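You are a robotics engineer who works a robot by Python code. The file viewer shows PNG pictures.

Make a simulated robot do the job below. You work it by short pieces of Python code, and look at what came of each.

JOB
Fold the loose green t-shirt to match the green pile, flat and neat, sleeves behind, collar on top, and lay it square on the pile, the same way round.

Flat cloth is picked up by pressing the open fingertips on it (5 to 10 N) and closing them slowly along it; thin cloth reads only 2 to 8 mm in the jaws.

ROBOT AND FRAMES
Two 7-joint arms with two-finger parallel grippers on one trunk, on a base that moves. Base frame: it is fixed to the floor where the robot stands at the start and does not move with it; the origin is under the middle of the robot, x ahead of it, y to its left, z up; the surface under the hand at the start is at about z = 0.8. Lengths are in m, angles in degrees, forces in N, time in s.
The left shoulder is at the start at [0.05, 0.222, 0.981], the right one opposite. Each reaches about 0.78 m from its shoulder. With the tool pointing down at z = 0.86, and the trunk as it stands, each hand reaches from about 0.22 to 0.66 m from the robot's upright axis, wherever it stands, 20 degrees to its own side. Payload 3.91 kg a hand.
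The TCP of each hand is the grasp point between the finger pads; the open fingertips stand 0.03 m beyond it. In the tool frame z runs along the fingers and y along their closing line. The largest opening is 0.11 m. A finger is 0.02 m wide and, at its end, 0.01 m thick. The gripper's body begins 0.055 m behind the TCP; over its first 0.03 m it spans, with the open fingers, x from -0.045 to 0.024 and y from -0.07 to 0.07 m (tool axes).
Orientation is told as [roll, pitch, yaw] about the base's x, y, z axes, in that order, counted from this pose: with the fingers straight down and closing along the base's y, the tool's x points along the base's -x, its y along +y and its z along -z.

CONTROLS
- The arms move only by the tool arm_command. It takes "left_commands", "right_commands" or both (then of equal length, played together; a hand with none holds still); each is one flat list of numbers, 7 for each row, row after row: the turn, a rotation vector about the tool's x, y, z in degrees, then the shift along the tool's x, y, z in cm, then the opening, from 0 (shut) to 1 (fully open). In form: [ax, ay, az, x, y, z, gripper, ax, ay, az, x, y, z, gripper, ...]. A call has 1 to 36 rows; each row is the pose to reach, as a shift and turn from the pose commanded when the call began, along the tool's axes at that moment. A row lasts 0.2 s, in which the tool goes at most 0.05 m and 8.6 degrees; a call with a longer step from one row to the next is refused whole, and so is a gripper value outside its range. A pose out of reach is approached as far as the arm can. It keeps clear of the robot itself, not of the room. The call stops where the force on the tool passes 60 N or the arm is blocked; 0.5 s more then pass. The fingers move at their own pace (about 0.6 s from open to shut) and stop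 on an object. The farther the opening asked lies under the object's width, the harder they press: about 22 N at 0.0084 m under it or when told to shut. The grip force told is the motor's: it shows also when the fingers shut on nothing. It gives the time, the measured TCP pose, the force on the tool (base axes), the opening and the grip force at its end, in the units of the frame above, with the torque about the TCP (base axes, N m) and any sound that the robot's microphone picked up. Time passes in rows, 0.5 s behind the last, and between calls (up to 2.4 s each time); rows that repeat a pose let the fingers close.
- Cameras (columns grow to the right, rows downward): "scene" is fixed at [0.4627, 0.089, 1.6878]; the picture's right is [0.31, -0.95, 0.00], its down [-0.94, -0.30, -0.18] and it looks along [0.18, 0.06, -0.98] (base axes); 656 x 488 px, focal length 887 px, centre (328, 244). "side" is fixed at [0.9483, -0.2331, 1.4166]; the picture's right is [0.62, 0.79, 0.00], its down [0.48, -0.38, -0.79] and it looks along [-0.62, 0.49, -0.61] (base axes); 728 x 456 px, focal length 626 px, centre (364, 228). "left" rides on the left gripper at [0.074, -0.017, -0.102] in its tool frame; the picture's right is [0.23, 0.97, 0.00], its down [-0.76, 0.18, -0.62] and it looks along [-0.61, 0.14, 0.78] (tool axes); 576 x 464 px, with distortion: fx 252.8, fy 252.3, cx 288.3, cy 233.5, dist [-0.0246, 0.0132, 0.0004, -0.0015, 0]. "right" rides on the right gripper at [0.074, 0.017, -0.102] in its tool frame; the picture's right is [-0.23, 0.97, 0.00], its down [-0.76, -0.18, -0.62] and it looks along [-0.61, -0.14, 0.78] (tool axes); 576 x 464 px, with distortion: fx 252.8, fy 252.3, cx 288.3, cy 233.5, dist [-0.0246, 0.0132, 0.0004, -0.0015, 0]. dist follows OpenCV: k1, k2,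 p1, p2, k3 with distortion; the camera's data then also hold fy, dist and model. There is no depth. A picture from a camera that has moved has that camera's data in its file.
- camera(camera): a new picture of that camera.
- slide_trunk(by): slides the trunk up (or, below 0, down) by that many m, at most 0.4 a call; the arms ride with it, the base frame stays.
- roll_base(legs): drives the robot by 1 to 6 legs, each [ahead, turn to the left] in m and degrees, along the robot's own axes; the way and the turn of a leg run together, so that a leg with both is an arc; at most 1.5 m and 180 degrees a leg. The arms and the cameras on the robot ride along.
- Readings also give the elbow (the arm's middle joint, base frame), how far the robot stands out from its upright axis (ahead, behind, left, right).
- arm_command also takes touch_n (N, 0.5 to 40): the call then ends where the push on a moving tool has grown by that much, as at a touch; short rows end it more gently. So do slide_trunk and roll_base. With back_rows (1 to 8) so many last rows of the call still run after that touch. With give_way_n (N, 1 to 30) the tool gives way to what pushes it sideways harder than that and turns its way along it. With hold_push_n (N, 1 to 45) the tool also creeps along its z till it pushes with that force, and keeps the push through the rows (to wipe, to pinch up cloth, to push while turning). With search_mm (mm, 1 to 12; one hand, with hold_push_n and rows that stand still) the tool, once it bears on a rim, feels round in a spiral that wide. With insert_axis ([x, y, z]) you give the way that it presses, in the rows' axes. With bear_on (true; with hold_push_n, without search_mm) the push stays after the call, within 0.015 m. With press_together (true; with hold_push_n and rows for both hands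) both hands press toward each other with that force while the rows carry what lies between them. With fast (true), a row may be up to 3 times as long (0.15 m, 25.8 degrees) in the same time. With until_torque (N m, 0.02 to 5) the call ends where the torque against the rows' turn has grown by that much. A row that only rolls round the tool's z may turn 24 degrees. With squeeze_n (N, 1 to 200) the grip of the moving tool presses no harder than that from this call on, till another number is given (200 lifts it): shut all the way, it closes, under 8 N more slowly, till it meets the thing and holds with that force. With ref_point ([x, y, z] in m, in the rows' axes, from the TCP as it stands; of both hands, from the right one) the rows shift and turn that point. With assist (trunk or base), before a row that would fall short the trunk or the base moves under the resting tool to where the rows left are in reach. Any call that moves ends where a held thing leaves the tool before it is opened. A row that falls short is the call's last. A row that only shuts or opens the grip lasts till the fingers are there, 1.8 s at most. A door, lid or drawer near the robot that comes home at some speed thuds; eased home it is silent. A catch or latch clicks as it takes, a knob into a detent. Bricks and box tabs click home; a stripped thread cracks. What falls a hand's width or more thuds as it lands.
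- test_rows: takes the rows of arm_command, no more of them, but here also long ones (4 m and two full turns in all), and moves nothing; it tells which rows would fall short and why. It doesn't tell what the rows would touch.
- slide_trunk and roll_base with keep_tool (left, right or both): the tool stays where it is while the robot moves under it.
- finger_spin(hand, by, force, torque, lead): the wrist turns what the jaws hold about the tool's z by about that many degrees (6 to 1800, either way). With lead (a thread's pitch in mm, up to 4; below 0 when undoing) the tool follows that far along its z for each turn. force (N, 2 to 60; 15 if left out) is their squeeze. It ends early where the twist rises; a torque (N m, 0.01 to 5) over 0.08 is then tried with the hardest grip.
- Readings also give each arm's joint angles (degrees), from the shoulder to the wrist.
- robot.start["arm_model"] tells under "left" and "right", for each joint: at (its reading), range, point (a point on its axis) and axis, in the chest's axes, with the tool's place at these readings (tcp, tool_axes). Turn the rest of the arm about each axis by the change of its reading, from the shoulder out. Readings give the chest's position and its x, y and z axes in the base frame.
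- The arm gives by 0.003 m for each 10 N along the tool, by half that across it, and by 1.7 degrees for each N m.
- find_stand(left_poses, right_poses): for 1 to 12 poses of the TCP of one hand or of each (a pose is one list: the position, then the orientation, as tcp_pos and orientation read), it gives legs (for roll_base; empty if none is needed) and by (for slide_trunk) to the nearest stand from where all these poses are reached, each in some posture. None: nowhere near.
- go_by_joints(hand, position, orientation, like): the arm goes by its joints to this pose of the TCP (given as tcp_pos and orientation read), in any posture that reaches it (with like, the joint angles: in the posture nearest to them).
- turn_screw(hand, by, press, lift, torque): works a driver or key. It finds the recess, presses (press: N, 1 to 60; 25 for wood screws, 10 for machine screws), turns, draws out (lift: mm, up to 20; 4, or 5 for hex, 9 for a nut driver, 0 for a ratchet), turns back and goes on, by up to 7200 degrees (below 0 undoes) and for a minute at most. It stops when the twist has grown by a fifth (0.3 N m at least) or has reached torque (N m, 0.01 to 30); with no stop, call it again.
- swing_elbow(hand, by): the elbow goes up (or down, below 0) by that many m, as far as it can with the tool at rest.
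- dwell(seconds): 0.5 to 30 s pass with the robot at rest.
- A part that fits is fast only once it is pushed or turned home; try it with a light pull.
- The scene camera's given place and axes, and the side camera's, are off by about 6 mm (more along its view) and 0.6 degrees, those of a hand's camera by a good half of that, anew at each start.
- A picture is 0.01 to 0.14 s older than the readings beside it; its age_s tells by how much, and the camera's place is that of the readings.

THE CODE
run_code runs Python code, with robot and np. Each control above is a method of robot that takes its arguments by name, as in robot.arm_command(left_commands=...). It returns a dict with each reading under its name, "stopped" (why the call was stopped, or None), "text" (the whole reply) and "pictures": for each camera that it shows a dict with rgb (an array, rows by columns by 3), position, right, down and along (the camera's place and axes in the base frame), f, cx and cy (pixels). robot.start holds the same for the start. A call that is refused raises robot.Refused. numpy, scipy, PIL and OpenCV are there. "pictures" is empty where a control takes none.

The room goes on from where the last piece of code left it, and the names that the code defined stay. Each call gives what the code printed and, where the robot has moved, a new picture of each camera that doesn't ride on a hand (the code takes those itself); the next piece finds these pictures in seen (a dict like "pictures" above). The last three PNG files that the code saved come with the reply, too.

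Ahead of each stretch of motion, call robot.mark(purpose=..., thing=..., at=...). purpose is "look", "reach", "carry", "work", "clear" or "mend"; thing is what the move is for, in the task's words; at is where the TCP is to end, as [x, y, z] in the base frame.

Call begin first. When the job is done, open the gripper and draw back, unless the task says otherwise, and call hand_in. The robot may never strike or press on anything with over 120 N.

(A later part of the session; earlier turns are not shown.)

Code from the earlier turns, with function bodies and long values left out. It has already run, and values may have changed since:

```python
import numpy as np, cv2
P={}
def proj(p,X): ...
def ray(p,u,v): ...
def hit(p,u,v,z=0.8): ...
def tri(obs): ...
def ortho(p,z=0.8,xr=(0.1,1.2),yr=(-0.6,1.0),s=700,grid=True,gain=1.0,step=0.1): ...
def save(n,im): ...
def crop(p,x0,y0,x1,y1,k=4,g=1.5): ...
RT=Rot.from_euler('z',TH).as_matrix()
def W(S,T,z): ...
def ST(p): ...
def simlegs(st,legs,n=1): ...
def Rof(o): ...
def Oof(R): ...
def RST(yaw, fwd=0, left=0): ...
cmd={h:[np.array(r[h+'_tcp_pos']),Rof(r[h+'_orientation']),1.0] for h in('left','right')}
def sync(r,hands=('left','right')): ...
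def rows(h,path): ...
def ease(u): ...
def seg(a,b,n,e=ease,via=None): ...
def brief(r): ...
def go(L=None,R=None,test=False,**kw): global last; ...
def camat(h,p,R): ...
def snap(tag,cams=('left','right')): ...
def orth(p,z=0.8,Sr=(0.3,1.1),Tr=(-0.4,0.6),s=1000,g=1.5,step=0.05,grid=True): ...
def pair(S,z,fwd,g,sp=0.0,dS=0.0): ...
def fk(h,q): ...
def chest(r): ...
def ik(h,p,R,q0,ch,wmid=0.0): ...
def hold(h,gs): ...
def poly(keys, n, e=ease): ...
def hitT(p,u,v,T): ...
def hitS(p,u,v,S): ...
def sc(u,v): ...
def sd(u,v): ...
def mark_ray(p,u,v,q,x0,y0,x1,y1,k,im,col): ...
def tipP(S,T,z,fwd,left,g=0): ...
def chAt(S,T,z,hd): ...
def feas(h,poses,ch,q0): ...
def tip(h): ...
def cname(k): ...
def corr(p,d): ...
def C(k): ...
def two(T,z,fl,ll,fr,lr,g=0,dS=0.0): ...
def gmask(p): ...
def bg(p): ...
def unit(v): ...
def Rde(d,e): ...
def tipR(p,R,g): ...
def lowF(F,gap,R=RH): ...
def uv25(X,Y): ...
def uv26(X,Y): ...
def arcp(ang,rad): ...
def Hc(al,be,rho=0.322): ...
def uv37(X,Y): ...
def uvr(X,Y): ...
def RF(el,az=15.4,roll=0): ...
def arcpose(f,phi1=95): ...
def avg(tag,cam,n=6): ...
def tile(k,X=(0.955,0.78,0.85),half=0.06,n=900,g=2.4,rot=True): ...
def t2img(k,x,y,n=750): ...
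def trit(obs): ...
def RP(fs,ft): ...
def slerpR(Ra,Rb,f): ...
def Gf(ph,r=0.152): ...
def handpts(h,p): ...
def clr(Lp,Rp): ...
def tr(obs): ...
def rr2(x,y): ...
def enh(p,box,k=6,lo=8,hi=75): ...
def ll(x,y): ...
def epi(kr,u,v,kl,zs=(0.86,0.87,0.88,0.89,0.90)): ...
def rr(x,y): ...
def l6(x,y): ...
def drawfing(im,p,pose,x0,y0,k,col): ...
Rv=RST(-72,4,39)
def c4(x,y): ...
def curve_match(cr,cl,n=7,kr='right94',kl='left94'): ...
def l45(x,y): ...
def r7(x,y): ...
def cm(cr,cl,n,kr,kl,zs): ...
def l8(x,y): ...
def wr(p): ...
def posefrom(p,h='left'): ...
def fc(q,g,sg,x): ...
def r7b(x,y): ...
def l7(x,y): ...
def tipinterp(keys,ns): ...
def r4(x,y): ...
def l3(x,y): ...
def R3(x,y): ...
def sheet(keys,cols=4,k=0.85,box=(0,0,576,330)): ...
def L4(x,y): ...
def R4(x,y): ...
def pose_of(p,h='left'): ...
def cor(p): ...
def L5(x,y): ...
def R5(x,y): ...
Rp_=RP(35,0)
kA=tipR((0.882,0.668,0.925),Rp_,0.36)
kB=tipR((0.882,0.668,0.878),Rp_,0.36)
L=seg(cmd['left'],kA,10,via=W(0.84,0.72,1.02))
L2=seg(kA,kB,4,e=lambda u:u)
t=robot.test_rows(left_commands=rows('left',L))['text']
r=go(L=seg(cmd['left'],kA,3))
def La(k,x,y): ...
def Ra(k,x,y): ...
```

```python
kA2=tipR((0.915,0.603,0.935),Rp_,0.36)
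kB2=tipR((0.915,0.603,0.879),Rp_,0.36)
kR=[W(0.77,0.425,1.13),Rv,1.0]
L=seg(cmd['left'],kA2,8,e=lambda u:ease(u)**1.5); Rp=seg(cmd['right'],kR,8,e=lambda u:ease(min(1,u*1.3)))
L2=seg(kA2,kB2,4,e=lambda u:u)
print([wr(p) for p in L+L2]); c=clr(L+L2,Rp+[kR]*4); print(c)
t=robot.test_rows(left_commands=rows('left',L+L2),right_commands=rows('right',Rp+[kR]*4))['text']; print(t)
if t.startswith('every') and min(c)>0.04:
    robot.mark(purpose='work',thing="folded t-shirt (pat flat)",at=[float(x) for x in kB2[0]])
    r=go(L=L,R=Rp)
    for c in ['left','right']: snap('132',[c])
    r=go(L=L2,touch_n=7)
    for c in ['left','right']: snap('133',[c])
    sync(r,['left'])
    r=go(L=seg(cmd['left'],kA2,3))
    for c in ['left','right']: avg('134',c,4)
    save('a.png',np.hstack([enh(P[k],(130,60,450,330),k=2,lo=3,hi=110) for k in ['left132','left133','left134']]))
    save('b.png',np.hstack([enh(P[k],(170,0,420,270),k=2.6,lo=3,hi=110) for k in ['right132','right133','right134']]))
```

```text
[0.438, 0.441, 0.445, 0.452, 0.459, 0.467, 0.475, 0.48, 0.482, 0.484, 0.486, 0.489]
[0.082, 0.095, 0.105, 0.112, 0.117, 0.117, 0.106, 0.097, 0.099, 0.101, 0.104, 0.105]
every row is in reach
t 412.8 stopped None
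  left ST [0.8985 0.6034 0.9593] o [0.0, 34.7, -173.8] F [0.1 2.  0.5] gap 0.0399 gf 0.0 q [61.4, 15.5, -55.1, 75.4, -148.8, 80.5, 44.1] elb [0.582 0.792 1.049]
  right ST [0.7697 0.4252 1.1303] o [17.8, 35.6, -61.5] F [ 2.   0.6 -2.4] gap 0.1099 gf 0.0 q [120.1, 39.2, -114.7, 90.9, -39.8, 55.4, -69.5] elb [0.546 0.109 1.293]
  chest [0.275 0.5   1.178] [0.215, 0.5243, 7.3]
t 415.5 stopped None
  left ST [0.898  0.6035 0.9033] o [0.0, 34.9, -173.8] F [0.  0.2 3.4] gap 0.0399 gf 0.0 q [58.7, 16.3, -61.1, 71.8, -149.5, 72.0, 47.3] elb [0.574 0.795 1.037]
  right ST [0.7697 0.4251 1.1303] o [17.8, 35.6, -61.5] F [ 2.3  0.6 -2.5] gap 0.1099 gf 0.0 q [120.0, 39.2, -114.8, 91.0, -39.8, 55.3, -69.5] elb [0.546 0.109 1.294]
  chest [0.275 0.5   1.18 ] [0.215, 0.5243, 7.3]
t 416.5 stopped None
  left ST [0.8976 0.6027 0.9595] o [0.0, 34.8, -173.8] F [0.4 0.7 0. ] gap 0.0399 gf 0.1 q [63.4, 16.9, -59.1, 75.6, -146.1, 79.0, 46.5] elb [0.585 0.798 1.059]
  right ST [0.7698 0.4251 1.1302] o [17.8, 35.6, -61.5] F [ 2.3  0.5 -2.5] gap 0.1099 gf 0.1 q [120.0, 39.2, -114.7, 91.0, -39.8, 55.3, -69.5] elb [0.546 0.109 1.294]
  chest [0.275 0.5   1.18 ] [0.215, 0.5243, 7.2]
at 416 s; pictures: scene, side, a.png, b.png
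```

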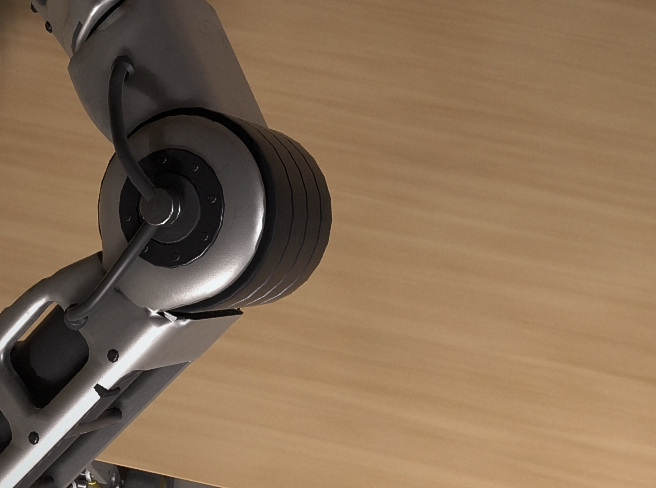

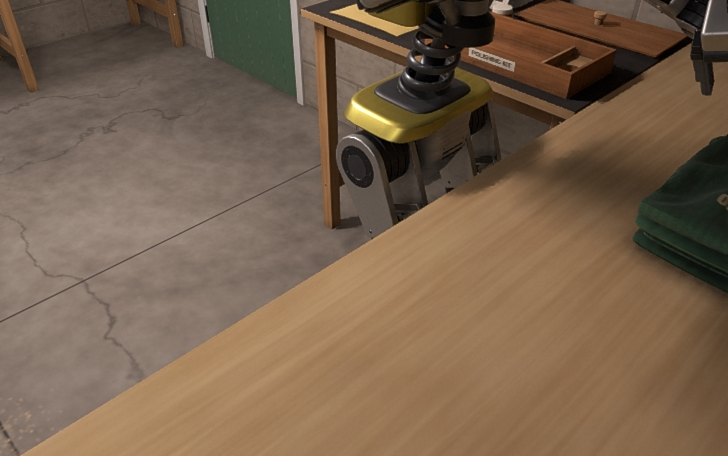

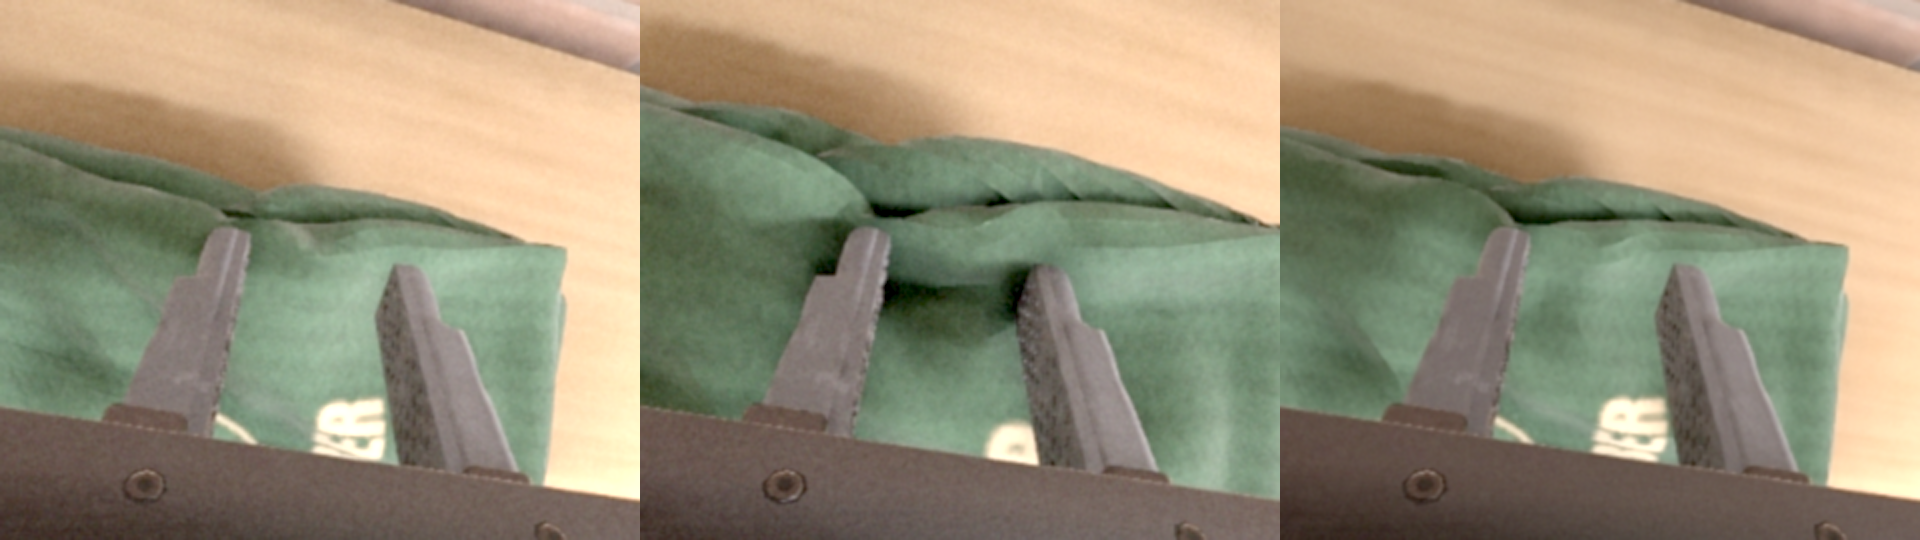

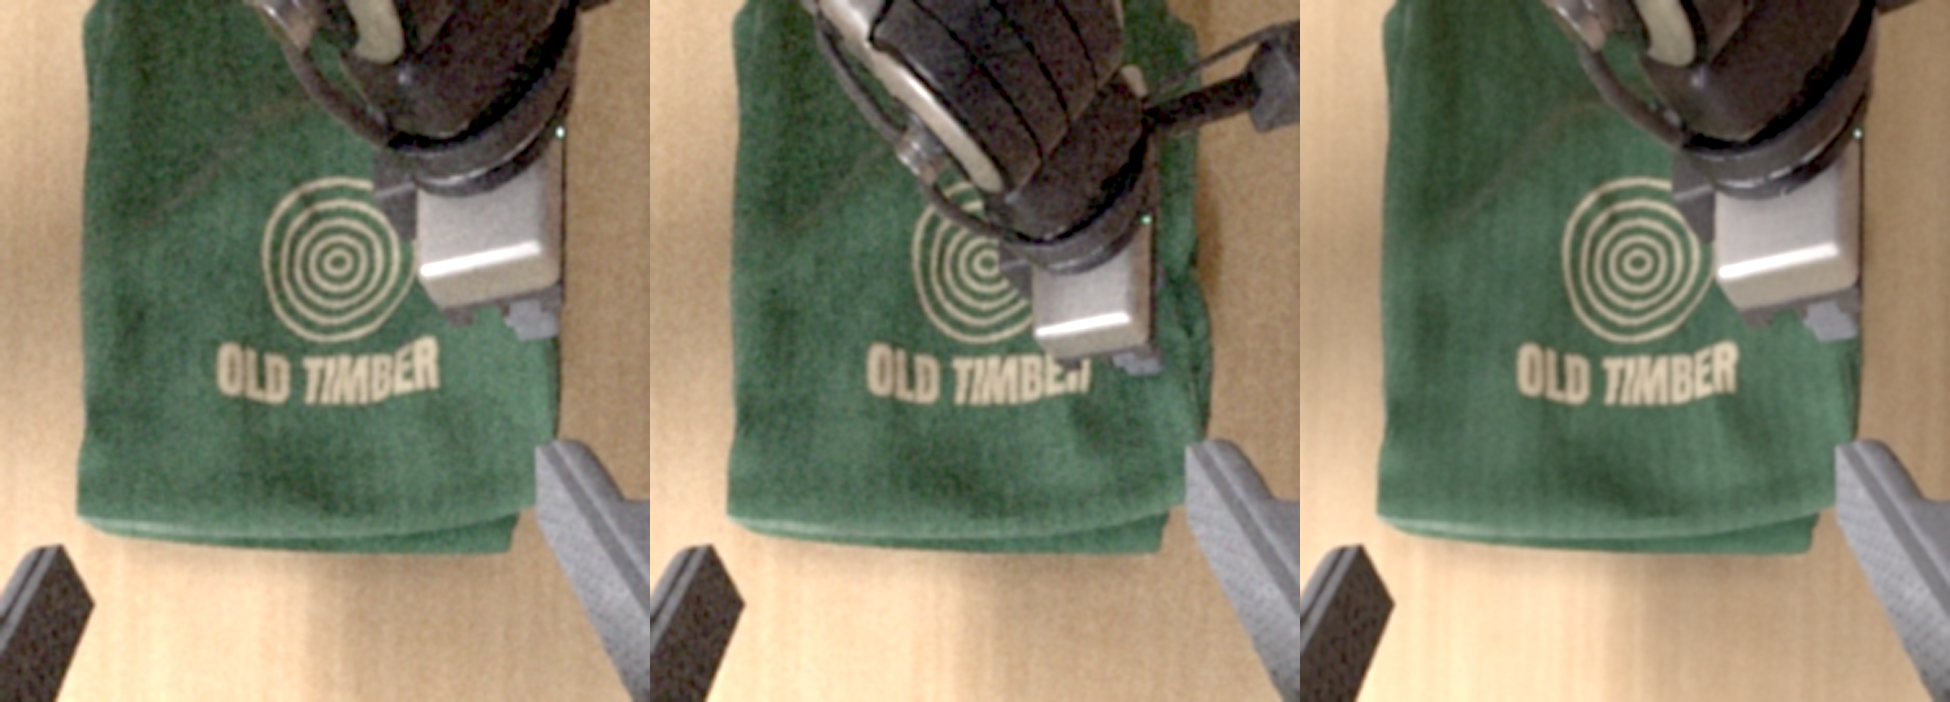

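```python
def sweep(pa,pb,Sr=(0.76,0.98),Tr=(0.46,0.84),s=1000,zs=np.arange(0.855,0.93,0.002),win=9,hp=4):
    Wd=int((Tr[1]-Tr[0])*s);H=int((Sr[1]-Sr[0])*s)
    uu,vv=np.meshgrid(np.arange(Wd),np.arange(H)); sc=[]
    def prep(p):
        g=p['rgb'].astype(np.float32); 
        m=((g[...,1]>g[...,0]*1.12)&(g[...,1]>g[...,2]*1.05)).astype(np.float32)
        return np.log(g.mean(2)+8),m
    A,mA=prep(pa); B,mB=prep(pb)
    for z in zs:
        X=np.stack([Sr[1]-vv/s,Tr[1]-uu/s,np.full(uu.shape,z)],-1)@RT.T
        o=[];ms=[]
        for p,I,M in((pa,A,mA),(pb,B,mB)):
            m=np.nan_to_num(proj(p,X),nan=-10).astype(np.float32)
            w=cv2.remap(I,m[...,0],m[...,1],cv2.INTER_LINEAR); w=cv2.GaussianBlur(w,(0,0),0.9); w=w-cv2.GaussianBlur(w,(0,0),hp); o.append(w)
            ms.append(cv2.remap(M,m[...,0],m[...,1],cv2.INTER_LINEAR))
        gb=lambda a:cv2.GaussianBlur(a,(0,0),win)
        k=cv2.erode(ms[0]*ms[1],np.ones((7,7),np.uint8))
        a,b=o[0]*k,o[1]*k
        sc.append(gb(a*b)/np.sqrt(gb(a*a)*gb(b*b)+1e-12)*(gb(k)>0.3))
    sc=np.array(sc); return zs[sc.argmax(0)],sc.max(0)
def showh(Z,C,Sr=(0.76,0.98),Tr=(0.46,0.84),th=0.4,k=4):
    im=cv2.applyColorMap(np.clip((Z-0.86)/0.06*255,0,255).astype(np.uint8),cv2.COLORMAP_JET)[...,::-1].copy(); im[C<th]=0
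    im=cv2.resize(im,None,fx=k,fy=k,interpolation=cv2.INTER_NEAREST)
    for S_ in np.arange(np.ceil(Sr[0]/0.02)*0.02+0.02,Sr[1],0.02):
        for T_ in np.arange(np.ceil(Tr[0]/0.02)*0.02+0.02,Tr[1]-1e-6,0.02):
            v=int(round((Sr[1]-S_)*1000));u=int(round((Tr[1]-T_)*1000))
            if v<Z.shape[0] and u<Z.shape[1] and C[v,u]>=th: cv2.putText(im,f'{(Z[v,u]-0.857)*1000:.0f}',(u*k-10,v*k+5),0,0.6,(0,0,0),2)
    for S_ in np.arange(np.ceil(Sr[0]/0.02)*0.02,Sr[1],0.02): cv2.putText(im,f'{S_:.2f}',(2,int((Sr[1]-S_)*1000*k)),0,0.5,(255,255,255),1)
    for T_ in np.arange(np.ceil(Tr[0]/0.02)*0.02,Tr[1],0.02): cv2.putText(im,f'{T_:.2f}',(int((Tr[1]-T_)*1000*k)-15,14),0,0.5,(255,255,255),1)
    return im
Z,Cn=sweep(P['left131'],P['left132'])
save('a.png',showh(Z,Cn))
save('b.png',crop(P['left134'],0,0,576,340,k=3,g=1.6))
```

```text
at 416 s; pictures: a.png, b.png
```

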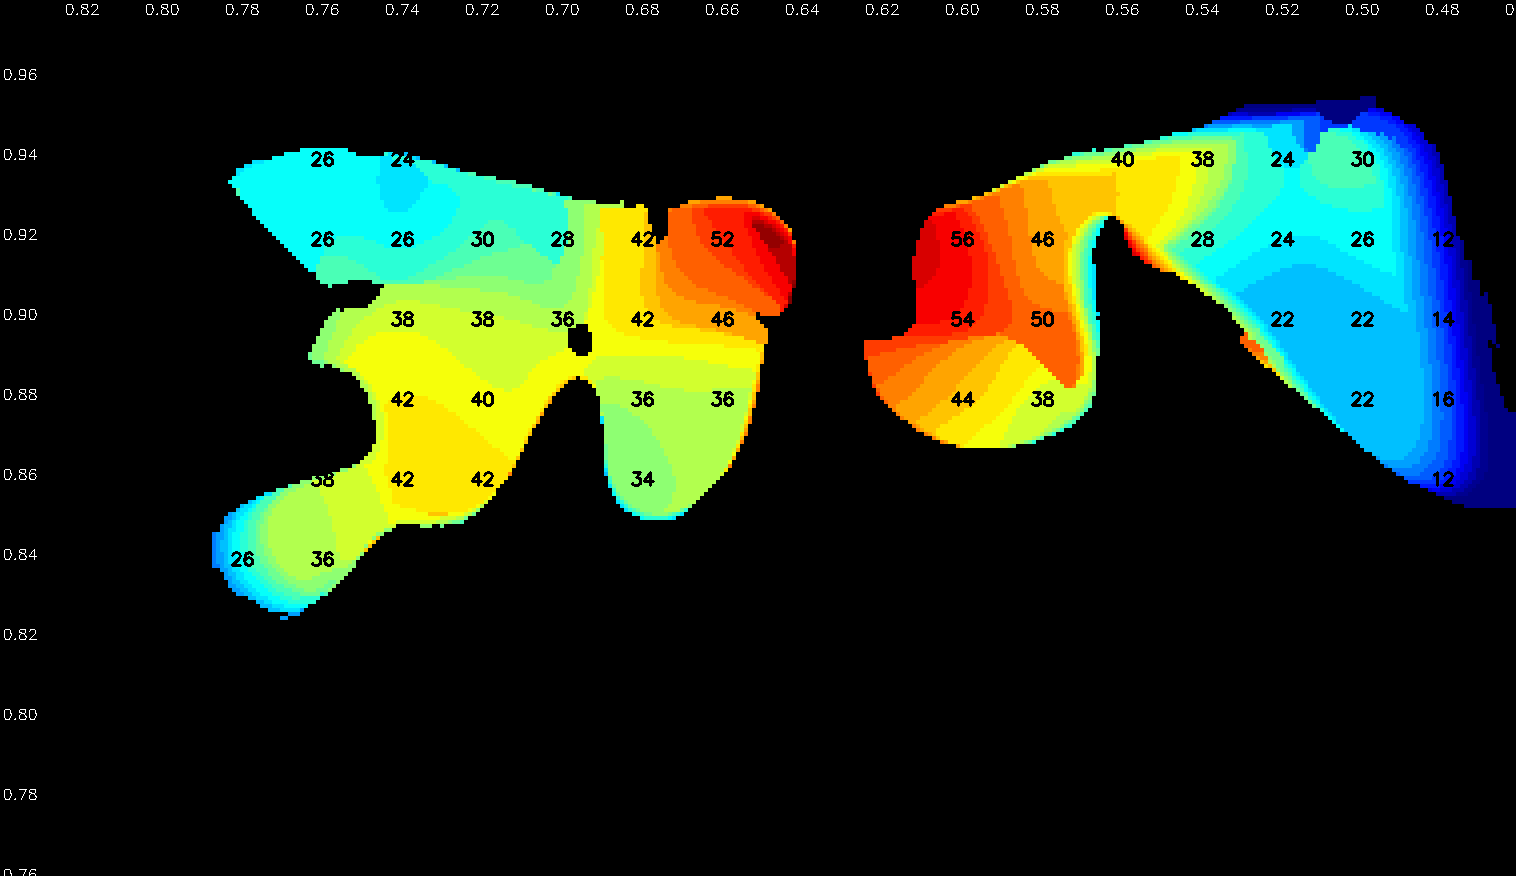

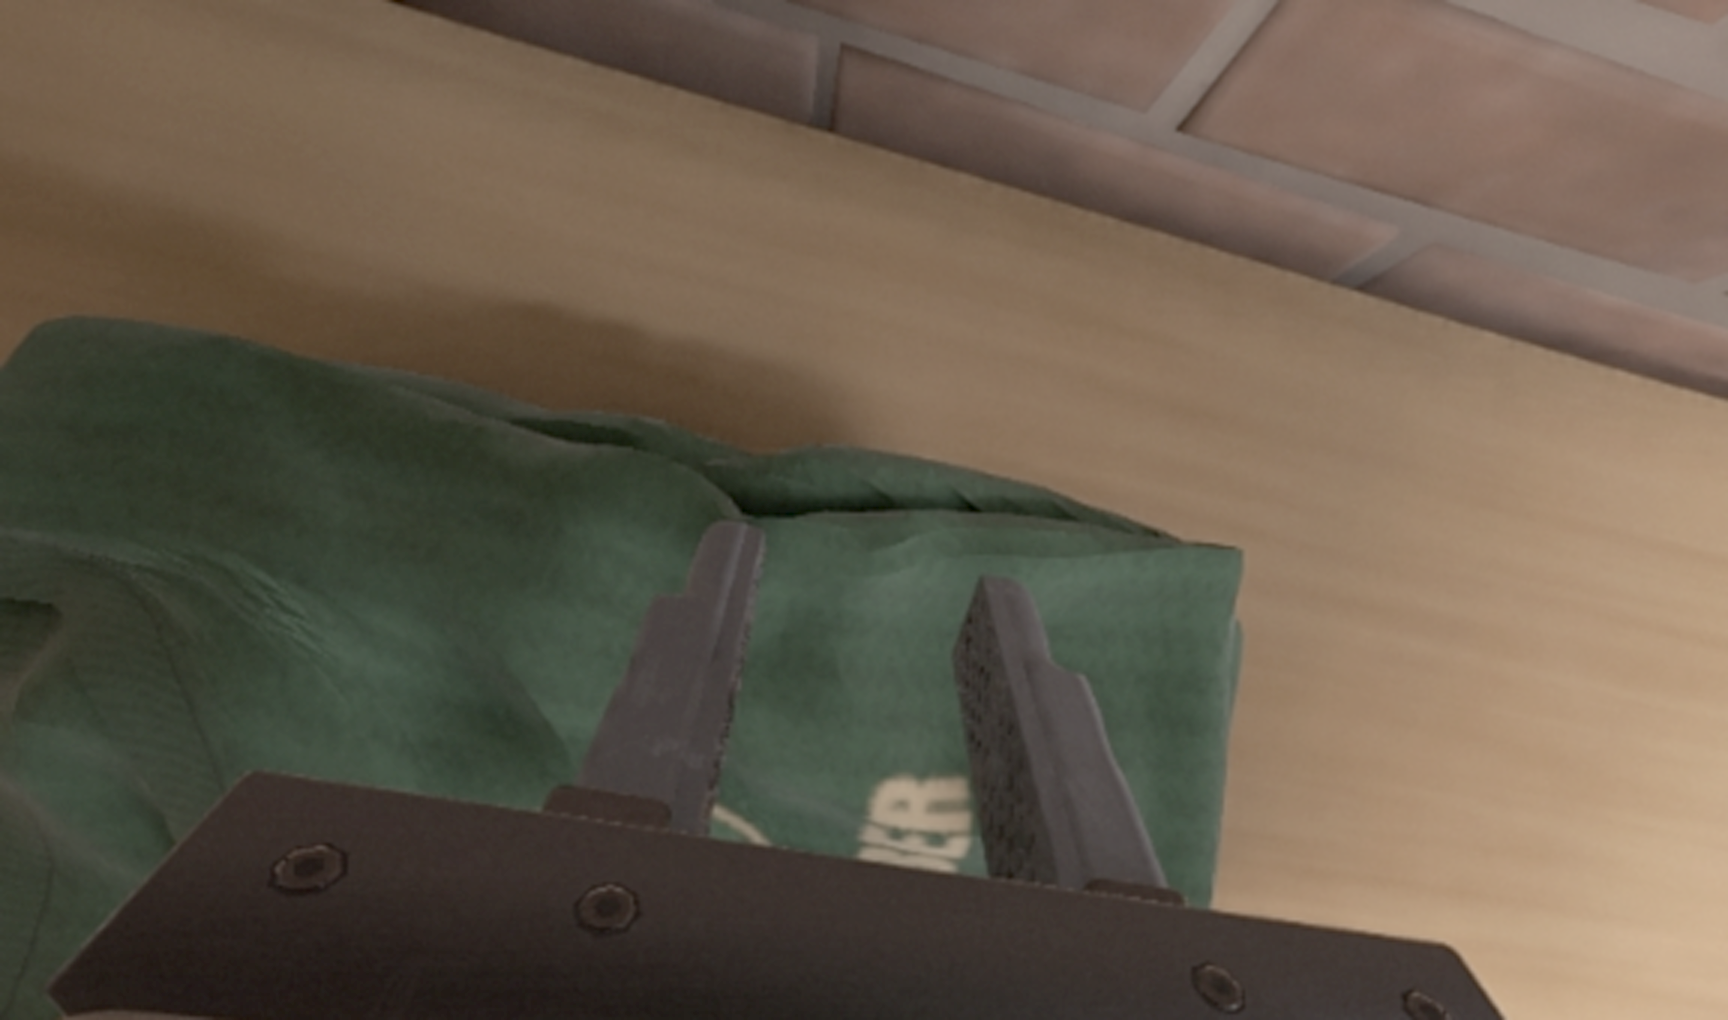

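```python
kA3=tipR((0.915,0.668,0.935),Rp_,0.36)
L=seg(cmd['left'],kA3,4)
t=robot.test_rows(left_commands=rows('left',L))['text']; print(t)
assert t.startswith('every')
robot.mark(purpose='work',thing="folded t-shirt (pat flat)",at=[float(x) for x in tipR((0.915,0.668,0.878),Rp_,0.36)[0]])
r=go(L=L)
for c in ['left','right']: avg('135',c,6)
Z,Cn=sweep(P['left134'],P['left135'],win=7)
save('a.png',showh(Z,Cn))
save('b.png',crop(P['left135'],0,0,576,340,k=3,g=1.6))
```

```text
every row is in reach
t 417.6 stopped None
  left ST [0.8982 0.6677 0.9595] o [0.1, 34.8, -173.8] F [ 0.1  0.9 -0.2] gap 0.0399 gf 0.1 q [61.7, 25.9, -56.6, 79.5, -142.1, 76.8, 41.6] elb [0.567 0.843 1.059]
  right ST [0.7699 0.4251 1.1302] o [17.8, 35.6, -61.5] F [ 2.3  0.4 -2.4] gap 0.1099 gf 0.0 q [120.0, 39.2, -114.7, 91.0, -39.8, 55.3, -69.5] elb [0.546 0.109 1.293]
  chest [0.275 0.5   1.18 ] [0.215, 0.5243, 7.2]
at 418 s; pictures: scene, side, a.png, b.png
```

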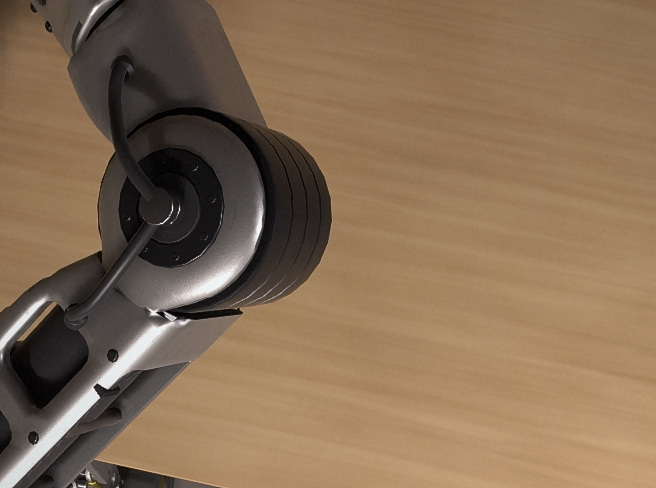

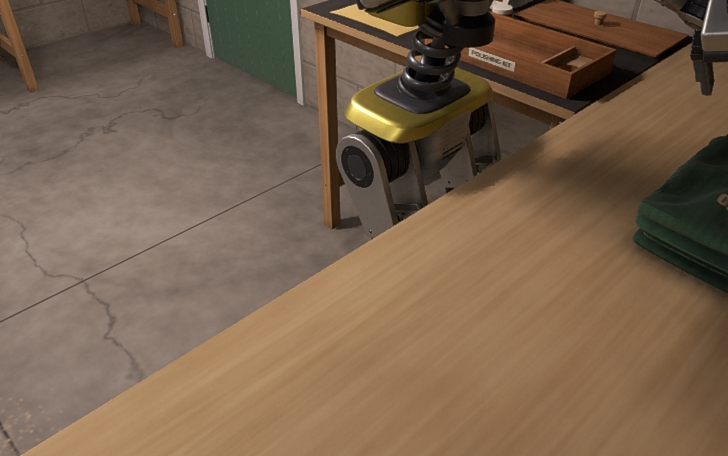

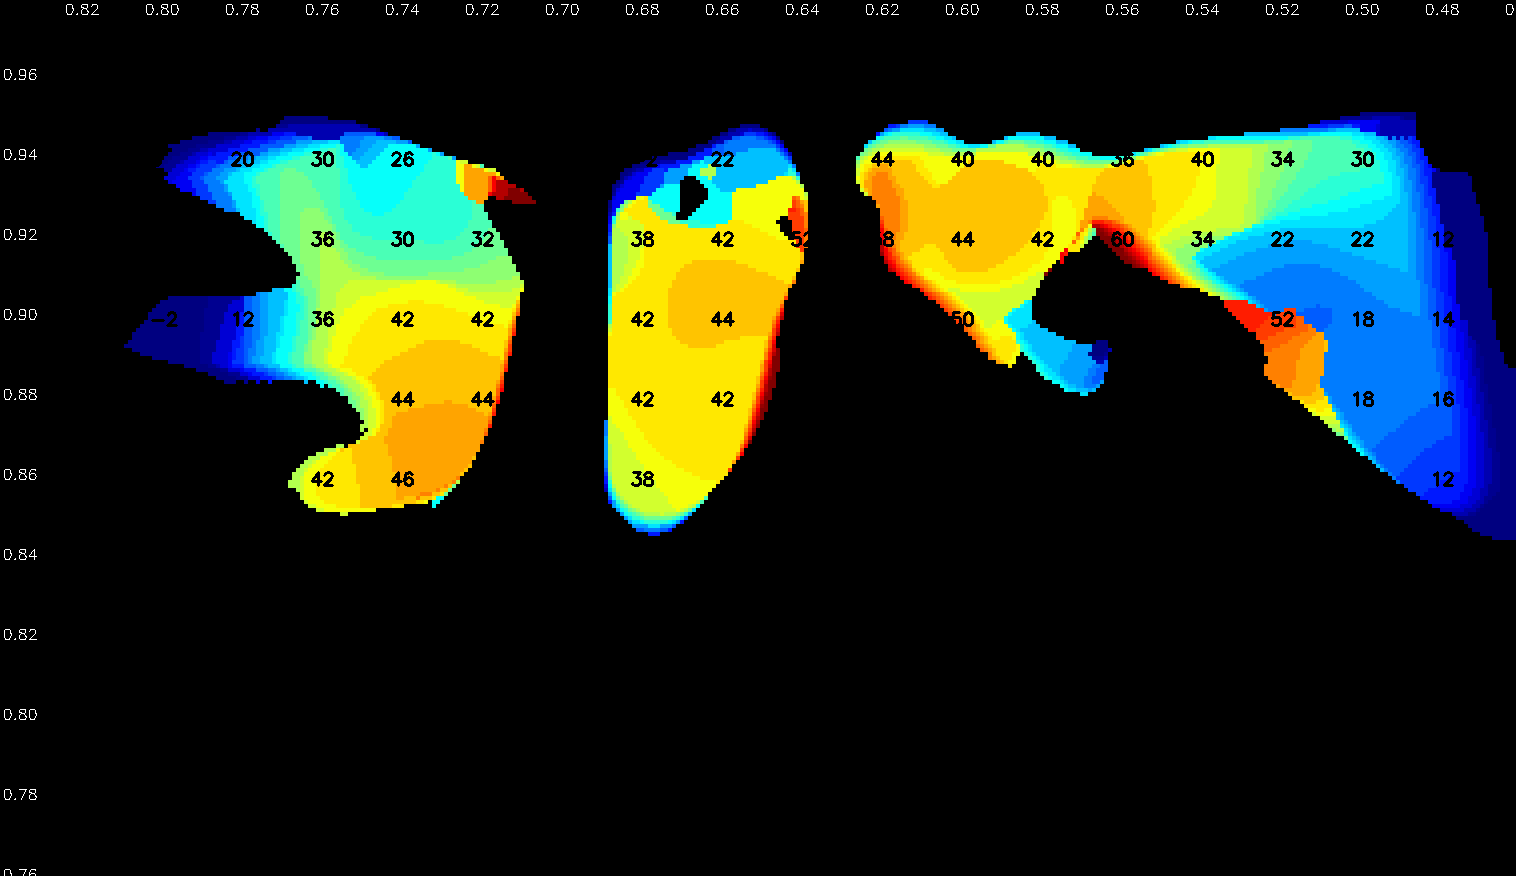

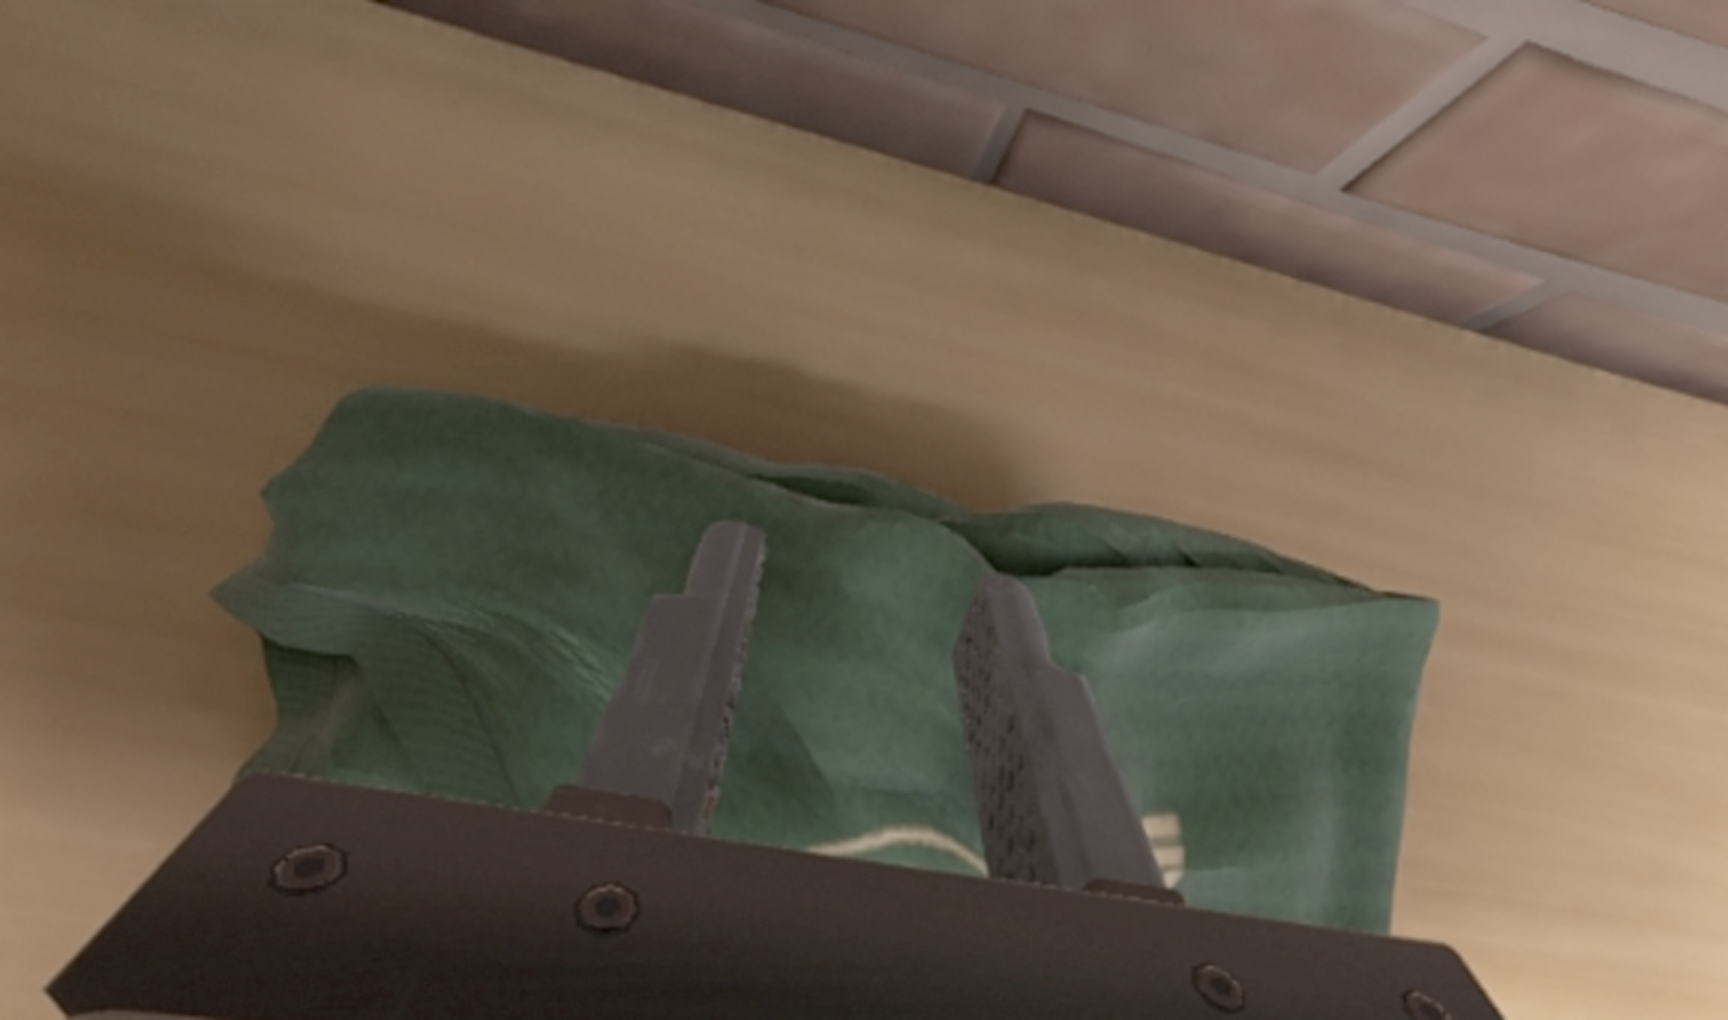

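```python
def pat(S_,T_,z=0.873,tag=None,up=0.925,g=0.36):
    kB=tipR((S_,T_,z),Rp_,g); kU=tipR((S_,T_,up),Rp_,g)
    robot.mark(purpose='work',thing="folded t-shirt (pat flat)",at=[float(x) for x in kB[0]])
    L2=seg(cmd['left'],kB,4,e=lambda u:u)
    assert robot.test_rows(left_commands=rows('left',L2))['text'].startswith('every')
    r=go(L=L2,touch_n=7)
    if tag: snap(tag,['left'])
    if r['stopped']: sync(r,['left'])
    return kU
kU=pat(0.910,0.668,tag='136')
kA4=tipR((0.872,0.733,0.922),Rp_,0.36)
L=seg(cmd['left'],kU,3,e=lambda u:u)+seg(kU,kA4,4)
assert robot.test_rows(left_commands=rows('left',L))['text'].startswith('every')
robot.mark(purpose='work',thing="folded t-shirt (pat flat)",at=[float(x) for x in kA4[0]])
r=go(L=L)
avg('137',  'left',6)
kU=pat(0.872,0.733,tag='138',up=0.935)
r=go(L=seg(cmd['left'],kU,3))
for c in ['left','right']: avg('139',c,6)
save('a.png',np.vstack([np.hstack([crop(P[k],0,0,576,320,k=1.7,g=1.6) for k in ks_]) for ks_ in (['left136','left137'],['left138','left139'])]))
save('b.png',enh(P['right139'],(170,0,420,240),k=5,lo=3,hi=110))
```

```text
t 420.4 stopped None
  left ST [0.893  0.6676 0.8998] o [0.1, 35.0, -173.8] F [-0.3  2.   4.6] gap 0.0399 gf 0.1 q [56.2, 25.7, -58.8, 77.3, -146.0, 69.7, 43.3] elb [0.554 0.841 1.035]
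  right ST [0.7696 0.4251 1.1303] o [17.8, 35.6, -61.5] F [ 2.3  0.4 -2.3] gap 0.1099 gf 0.0 q [120.0, 39.2, -114.8, 91.0, -39.8, 55.3, -69.5] elb [0.546 0.109 1.294]
  chest [0.275 0.5   1.18 ] [0.215, 0.5243, 7.2]
t 422.3 stopped None
  left ST [0.855  0.7331 0.9464] o [0.1, 34.8, -173.8] F [-0.6  0.3  0.2] gap 0.0399 gf 0.0 q [54.8, 39.9, -53.9, 93.0, -138.9, 75.3, 41.4] elb [0.521 0.905 1.052]
  right ST [0.7697 0.4253 1.1303] o [17.8, 35.6, -61.5] F [ 2.3  0.5 -1.7] gap 0.1099 gf 0.0 q [120.0, 39.2, -114.7, 91.0, -39.8, 55.3, -69.5] elb [0.546 0.109 1.293]
  chest [0.275 0.501 1.18 ] [0.215, 0.5243, 7.2]
t 424.6 stopped None
  left ST [0.8551 0.7327 0.9003] o [0.1, 35.0, -173.8] F [-1.7  0.7  5.8] gap 0.0399 gf 0.1 q [50.5, 38.9, -55.5, 89.9, -142.4, 69.2, 42.1] elb [0.512 0.901 1.035]
  right ST [0.7694 0.425  1.1305] o [17.8, 35.6, -61.5] F [ 2.3  0.5 -1.7] gap 0.1099 gf 0.1 q [120.0, 39.2, -114.8, 91.0, -39.8, 55.3, -69.5] elb [0.546 0.109 1.294]
  chest [0.275 0.5   1.18 ] [0.215, 0.5243, 7.2]
t 425.6 stopped None
  left ST [0.8545 0.7327 0.96  ] o [0.0, 34.7, -173.8] F [ 1.2  1.9 -0.5] gap 0.0399 gf 0.0 q [56.0, 39.9, -53.2, 93.7, -137.9, 77.3, 41.2] elb [0.523 0.906 1.056]
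  right ST [0.7698 0.4251 1.1303] o [17.8, 35.6, -61.5] F [ 1.8  0.9 -1.5] gap 0.1099 gf 0.1 q [120.0, 39.2, -114.7, 91.0, -39.8, 55.3, -69.5] elb [0.546 0.109 1.294]
  chest [0.275 0.5   1.18 ] [0.215, 0.5243, 7.2]
at 426 s; pictures: scene, side, a.png, b.png
```

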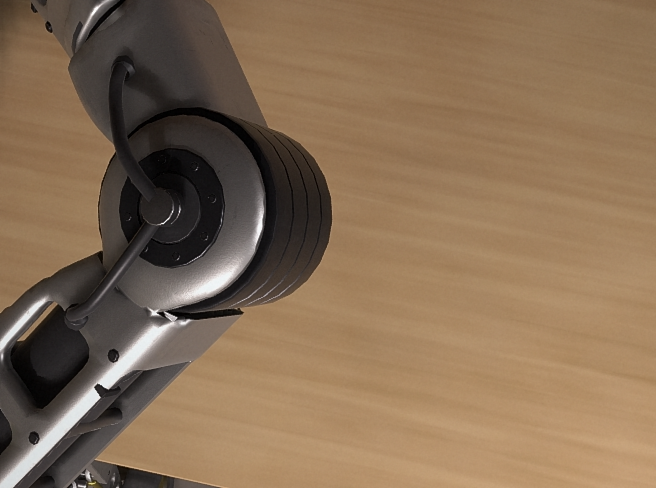

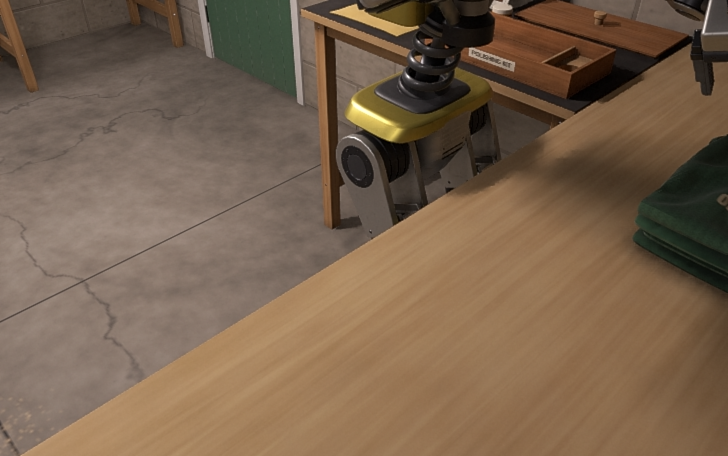

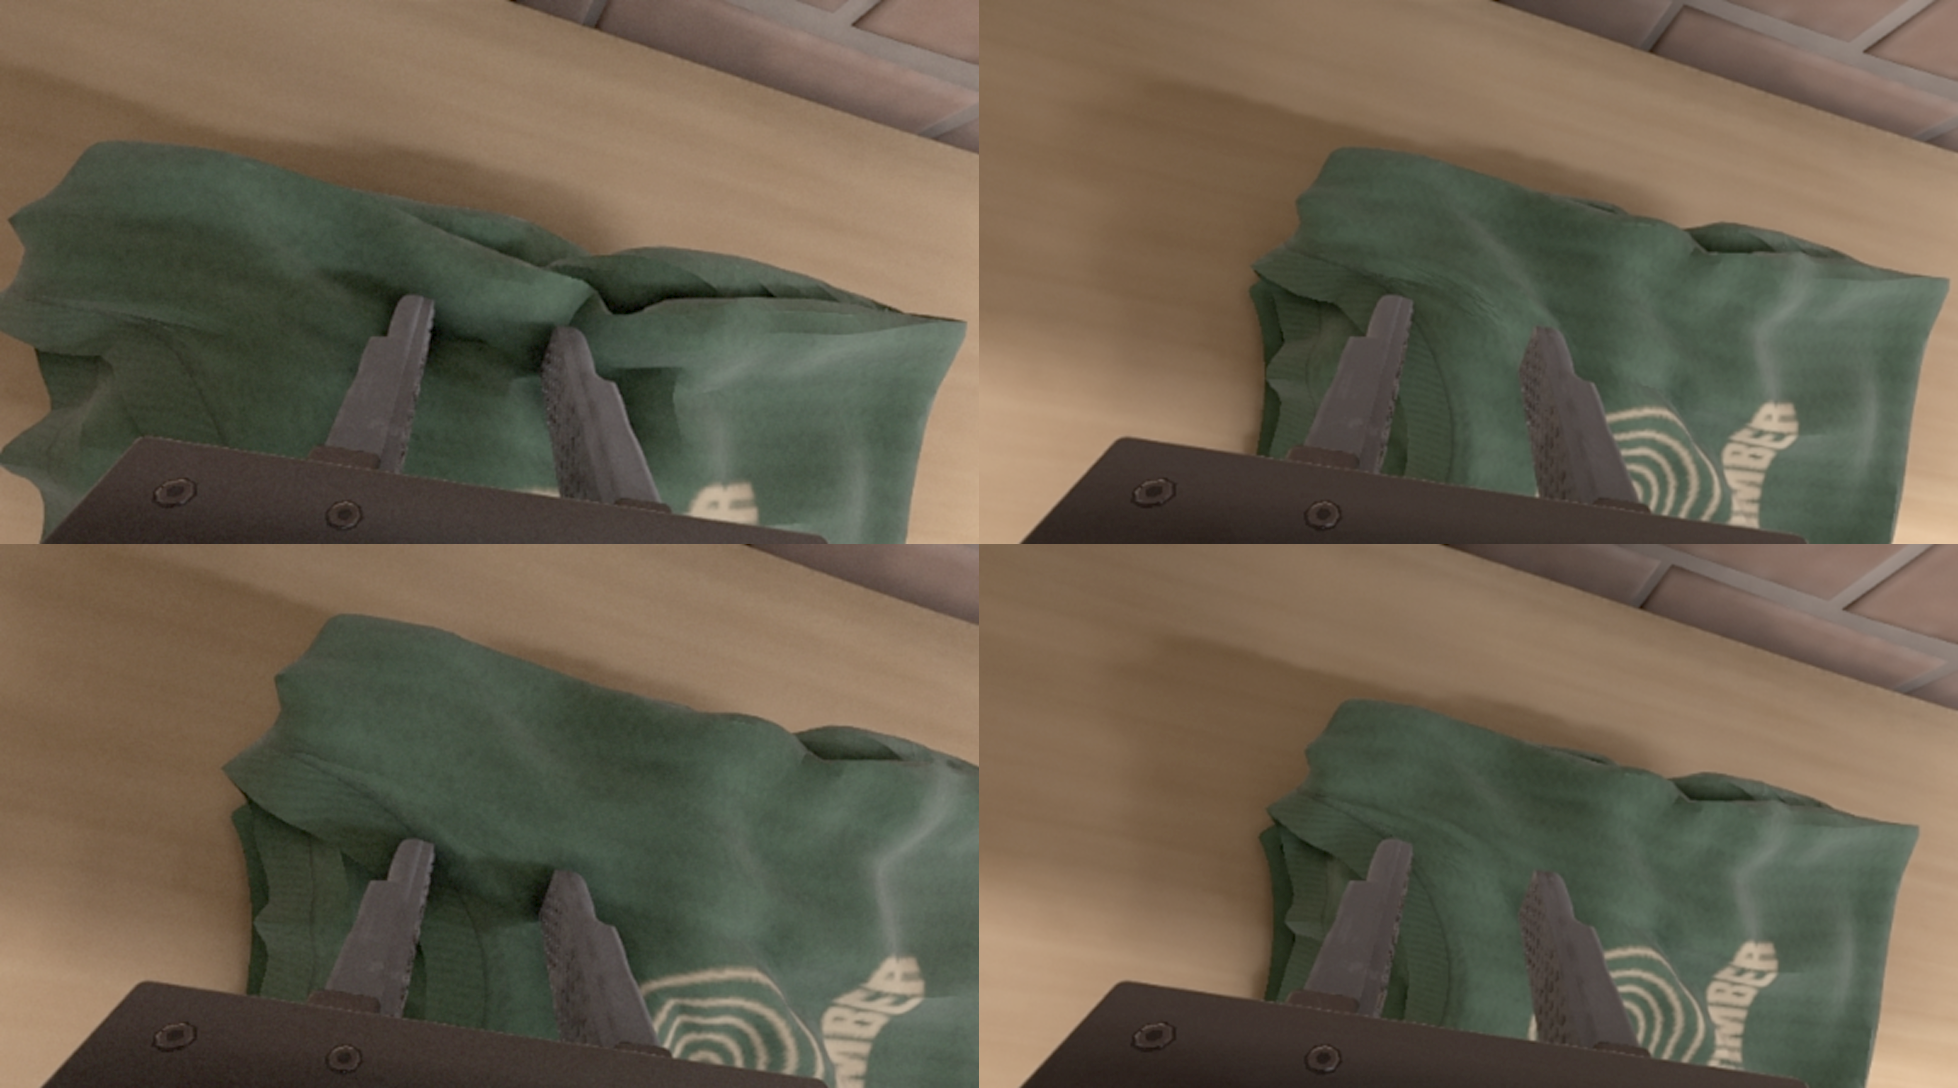

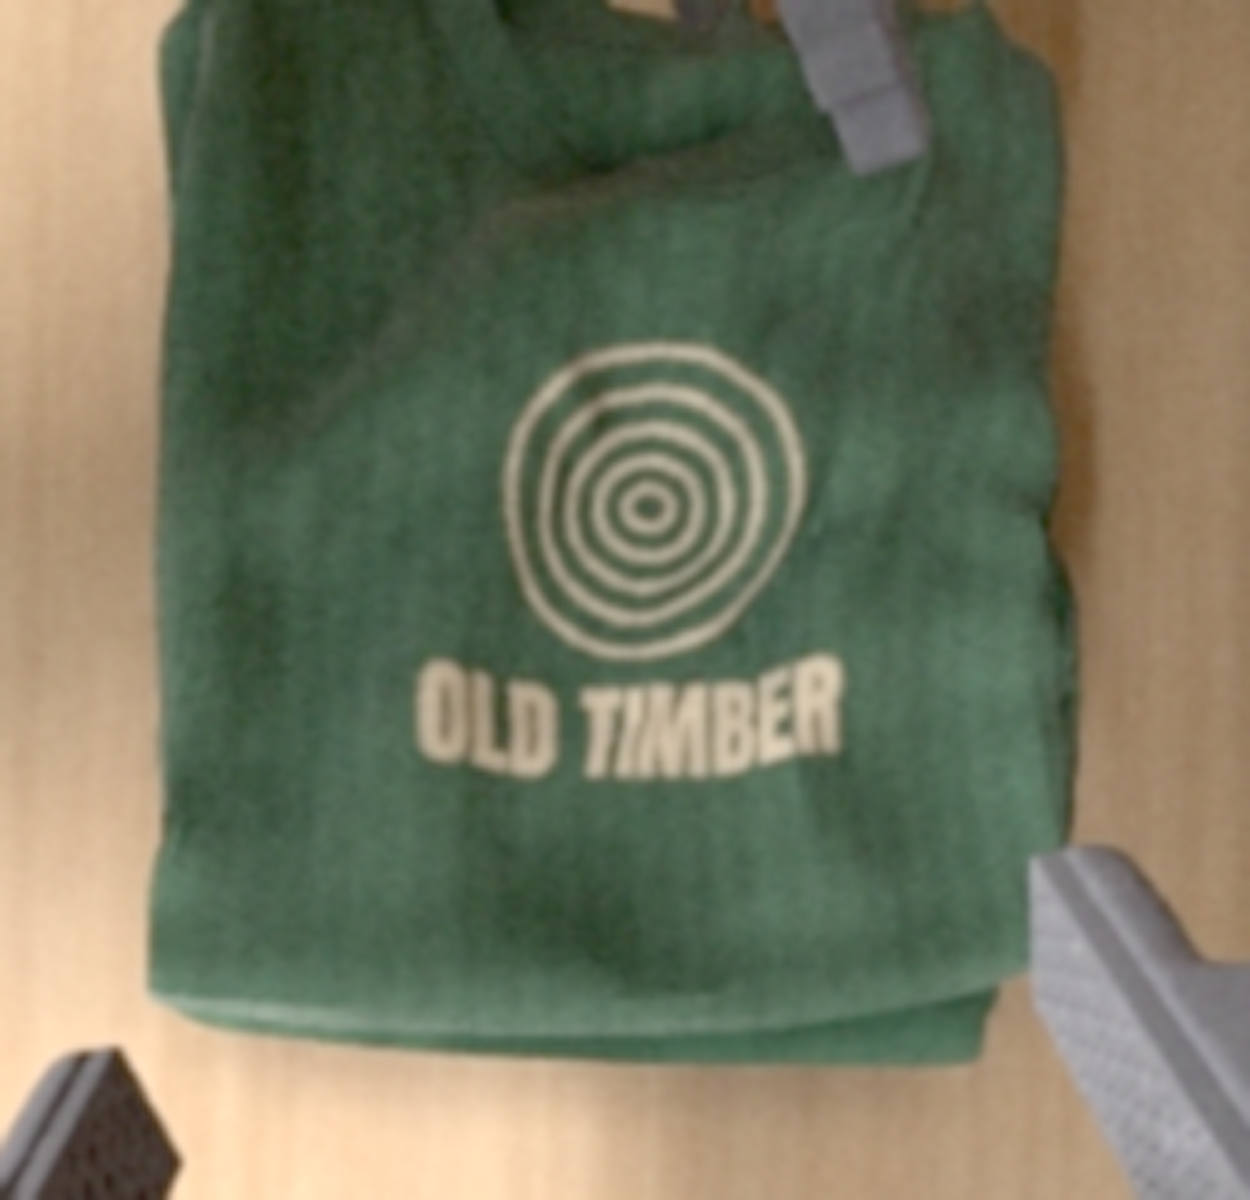

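```python
avg('140','right',16)
Sr=(0.65,0.98); Tr=(0.46,0.84)
Z,Cn=sweep(cor(P['right128']),cor(P['right140']),Sr,Tr,win=12,hp=8)
save('a.png',showh(Z,Cn,Sr,Tr,th=0.4))
Z,Cn=sweep(P['left139'],cor(P['right140']),Sr,Tr,win=12,hp=6)
save('b.png',showh(Z,Cn,Sr,Tr,th=0.4))
```

```text
at 426 s; pictures: a.png, b.png
```

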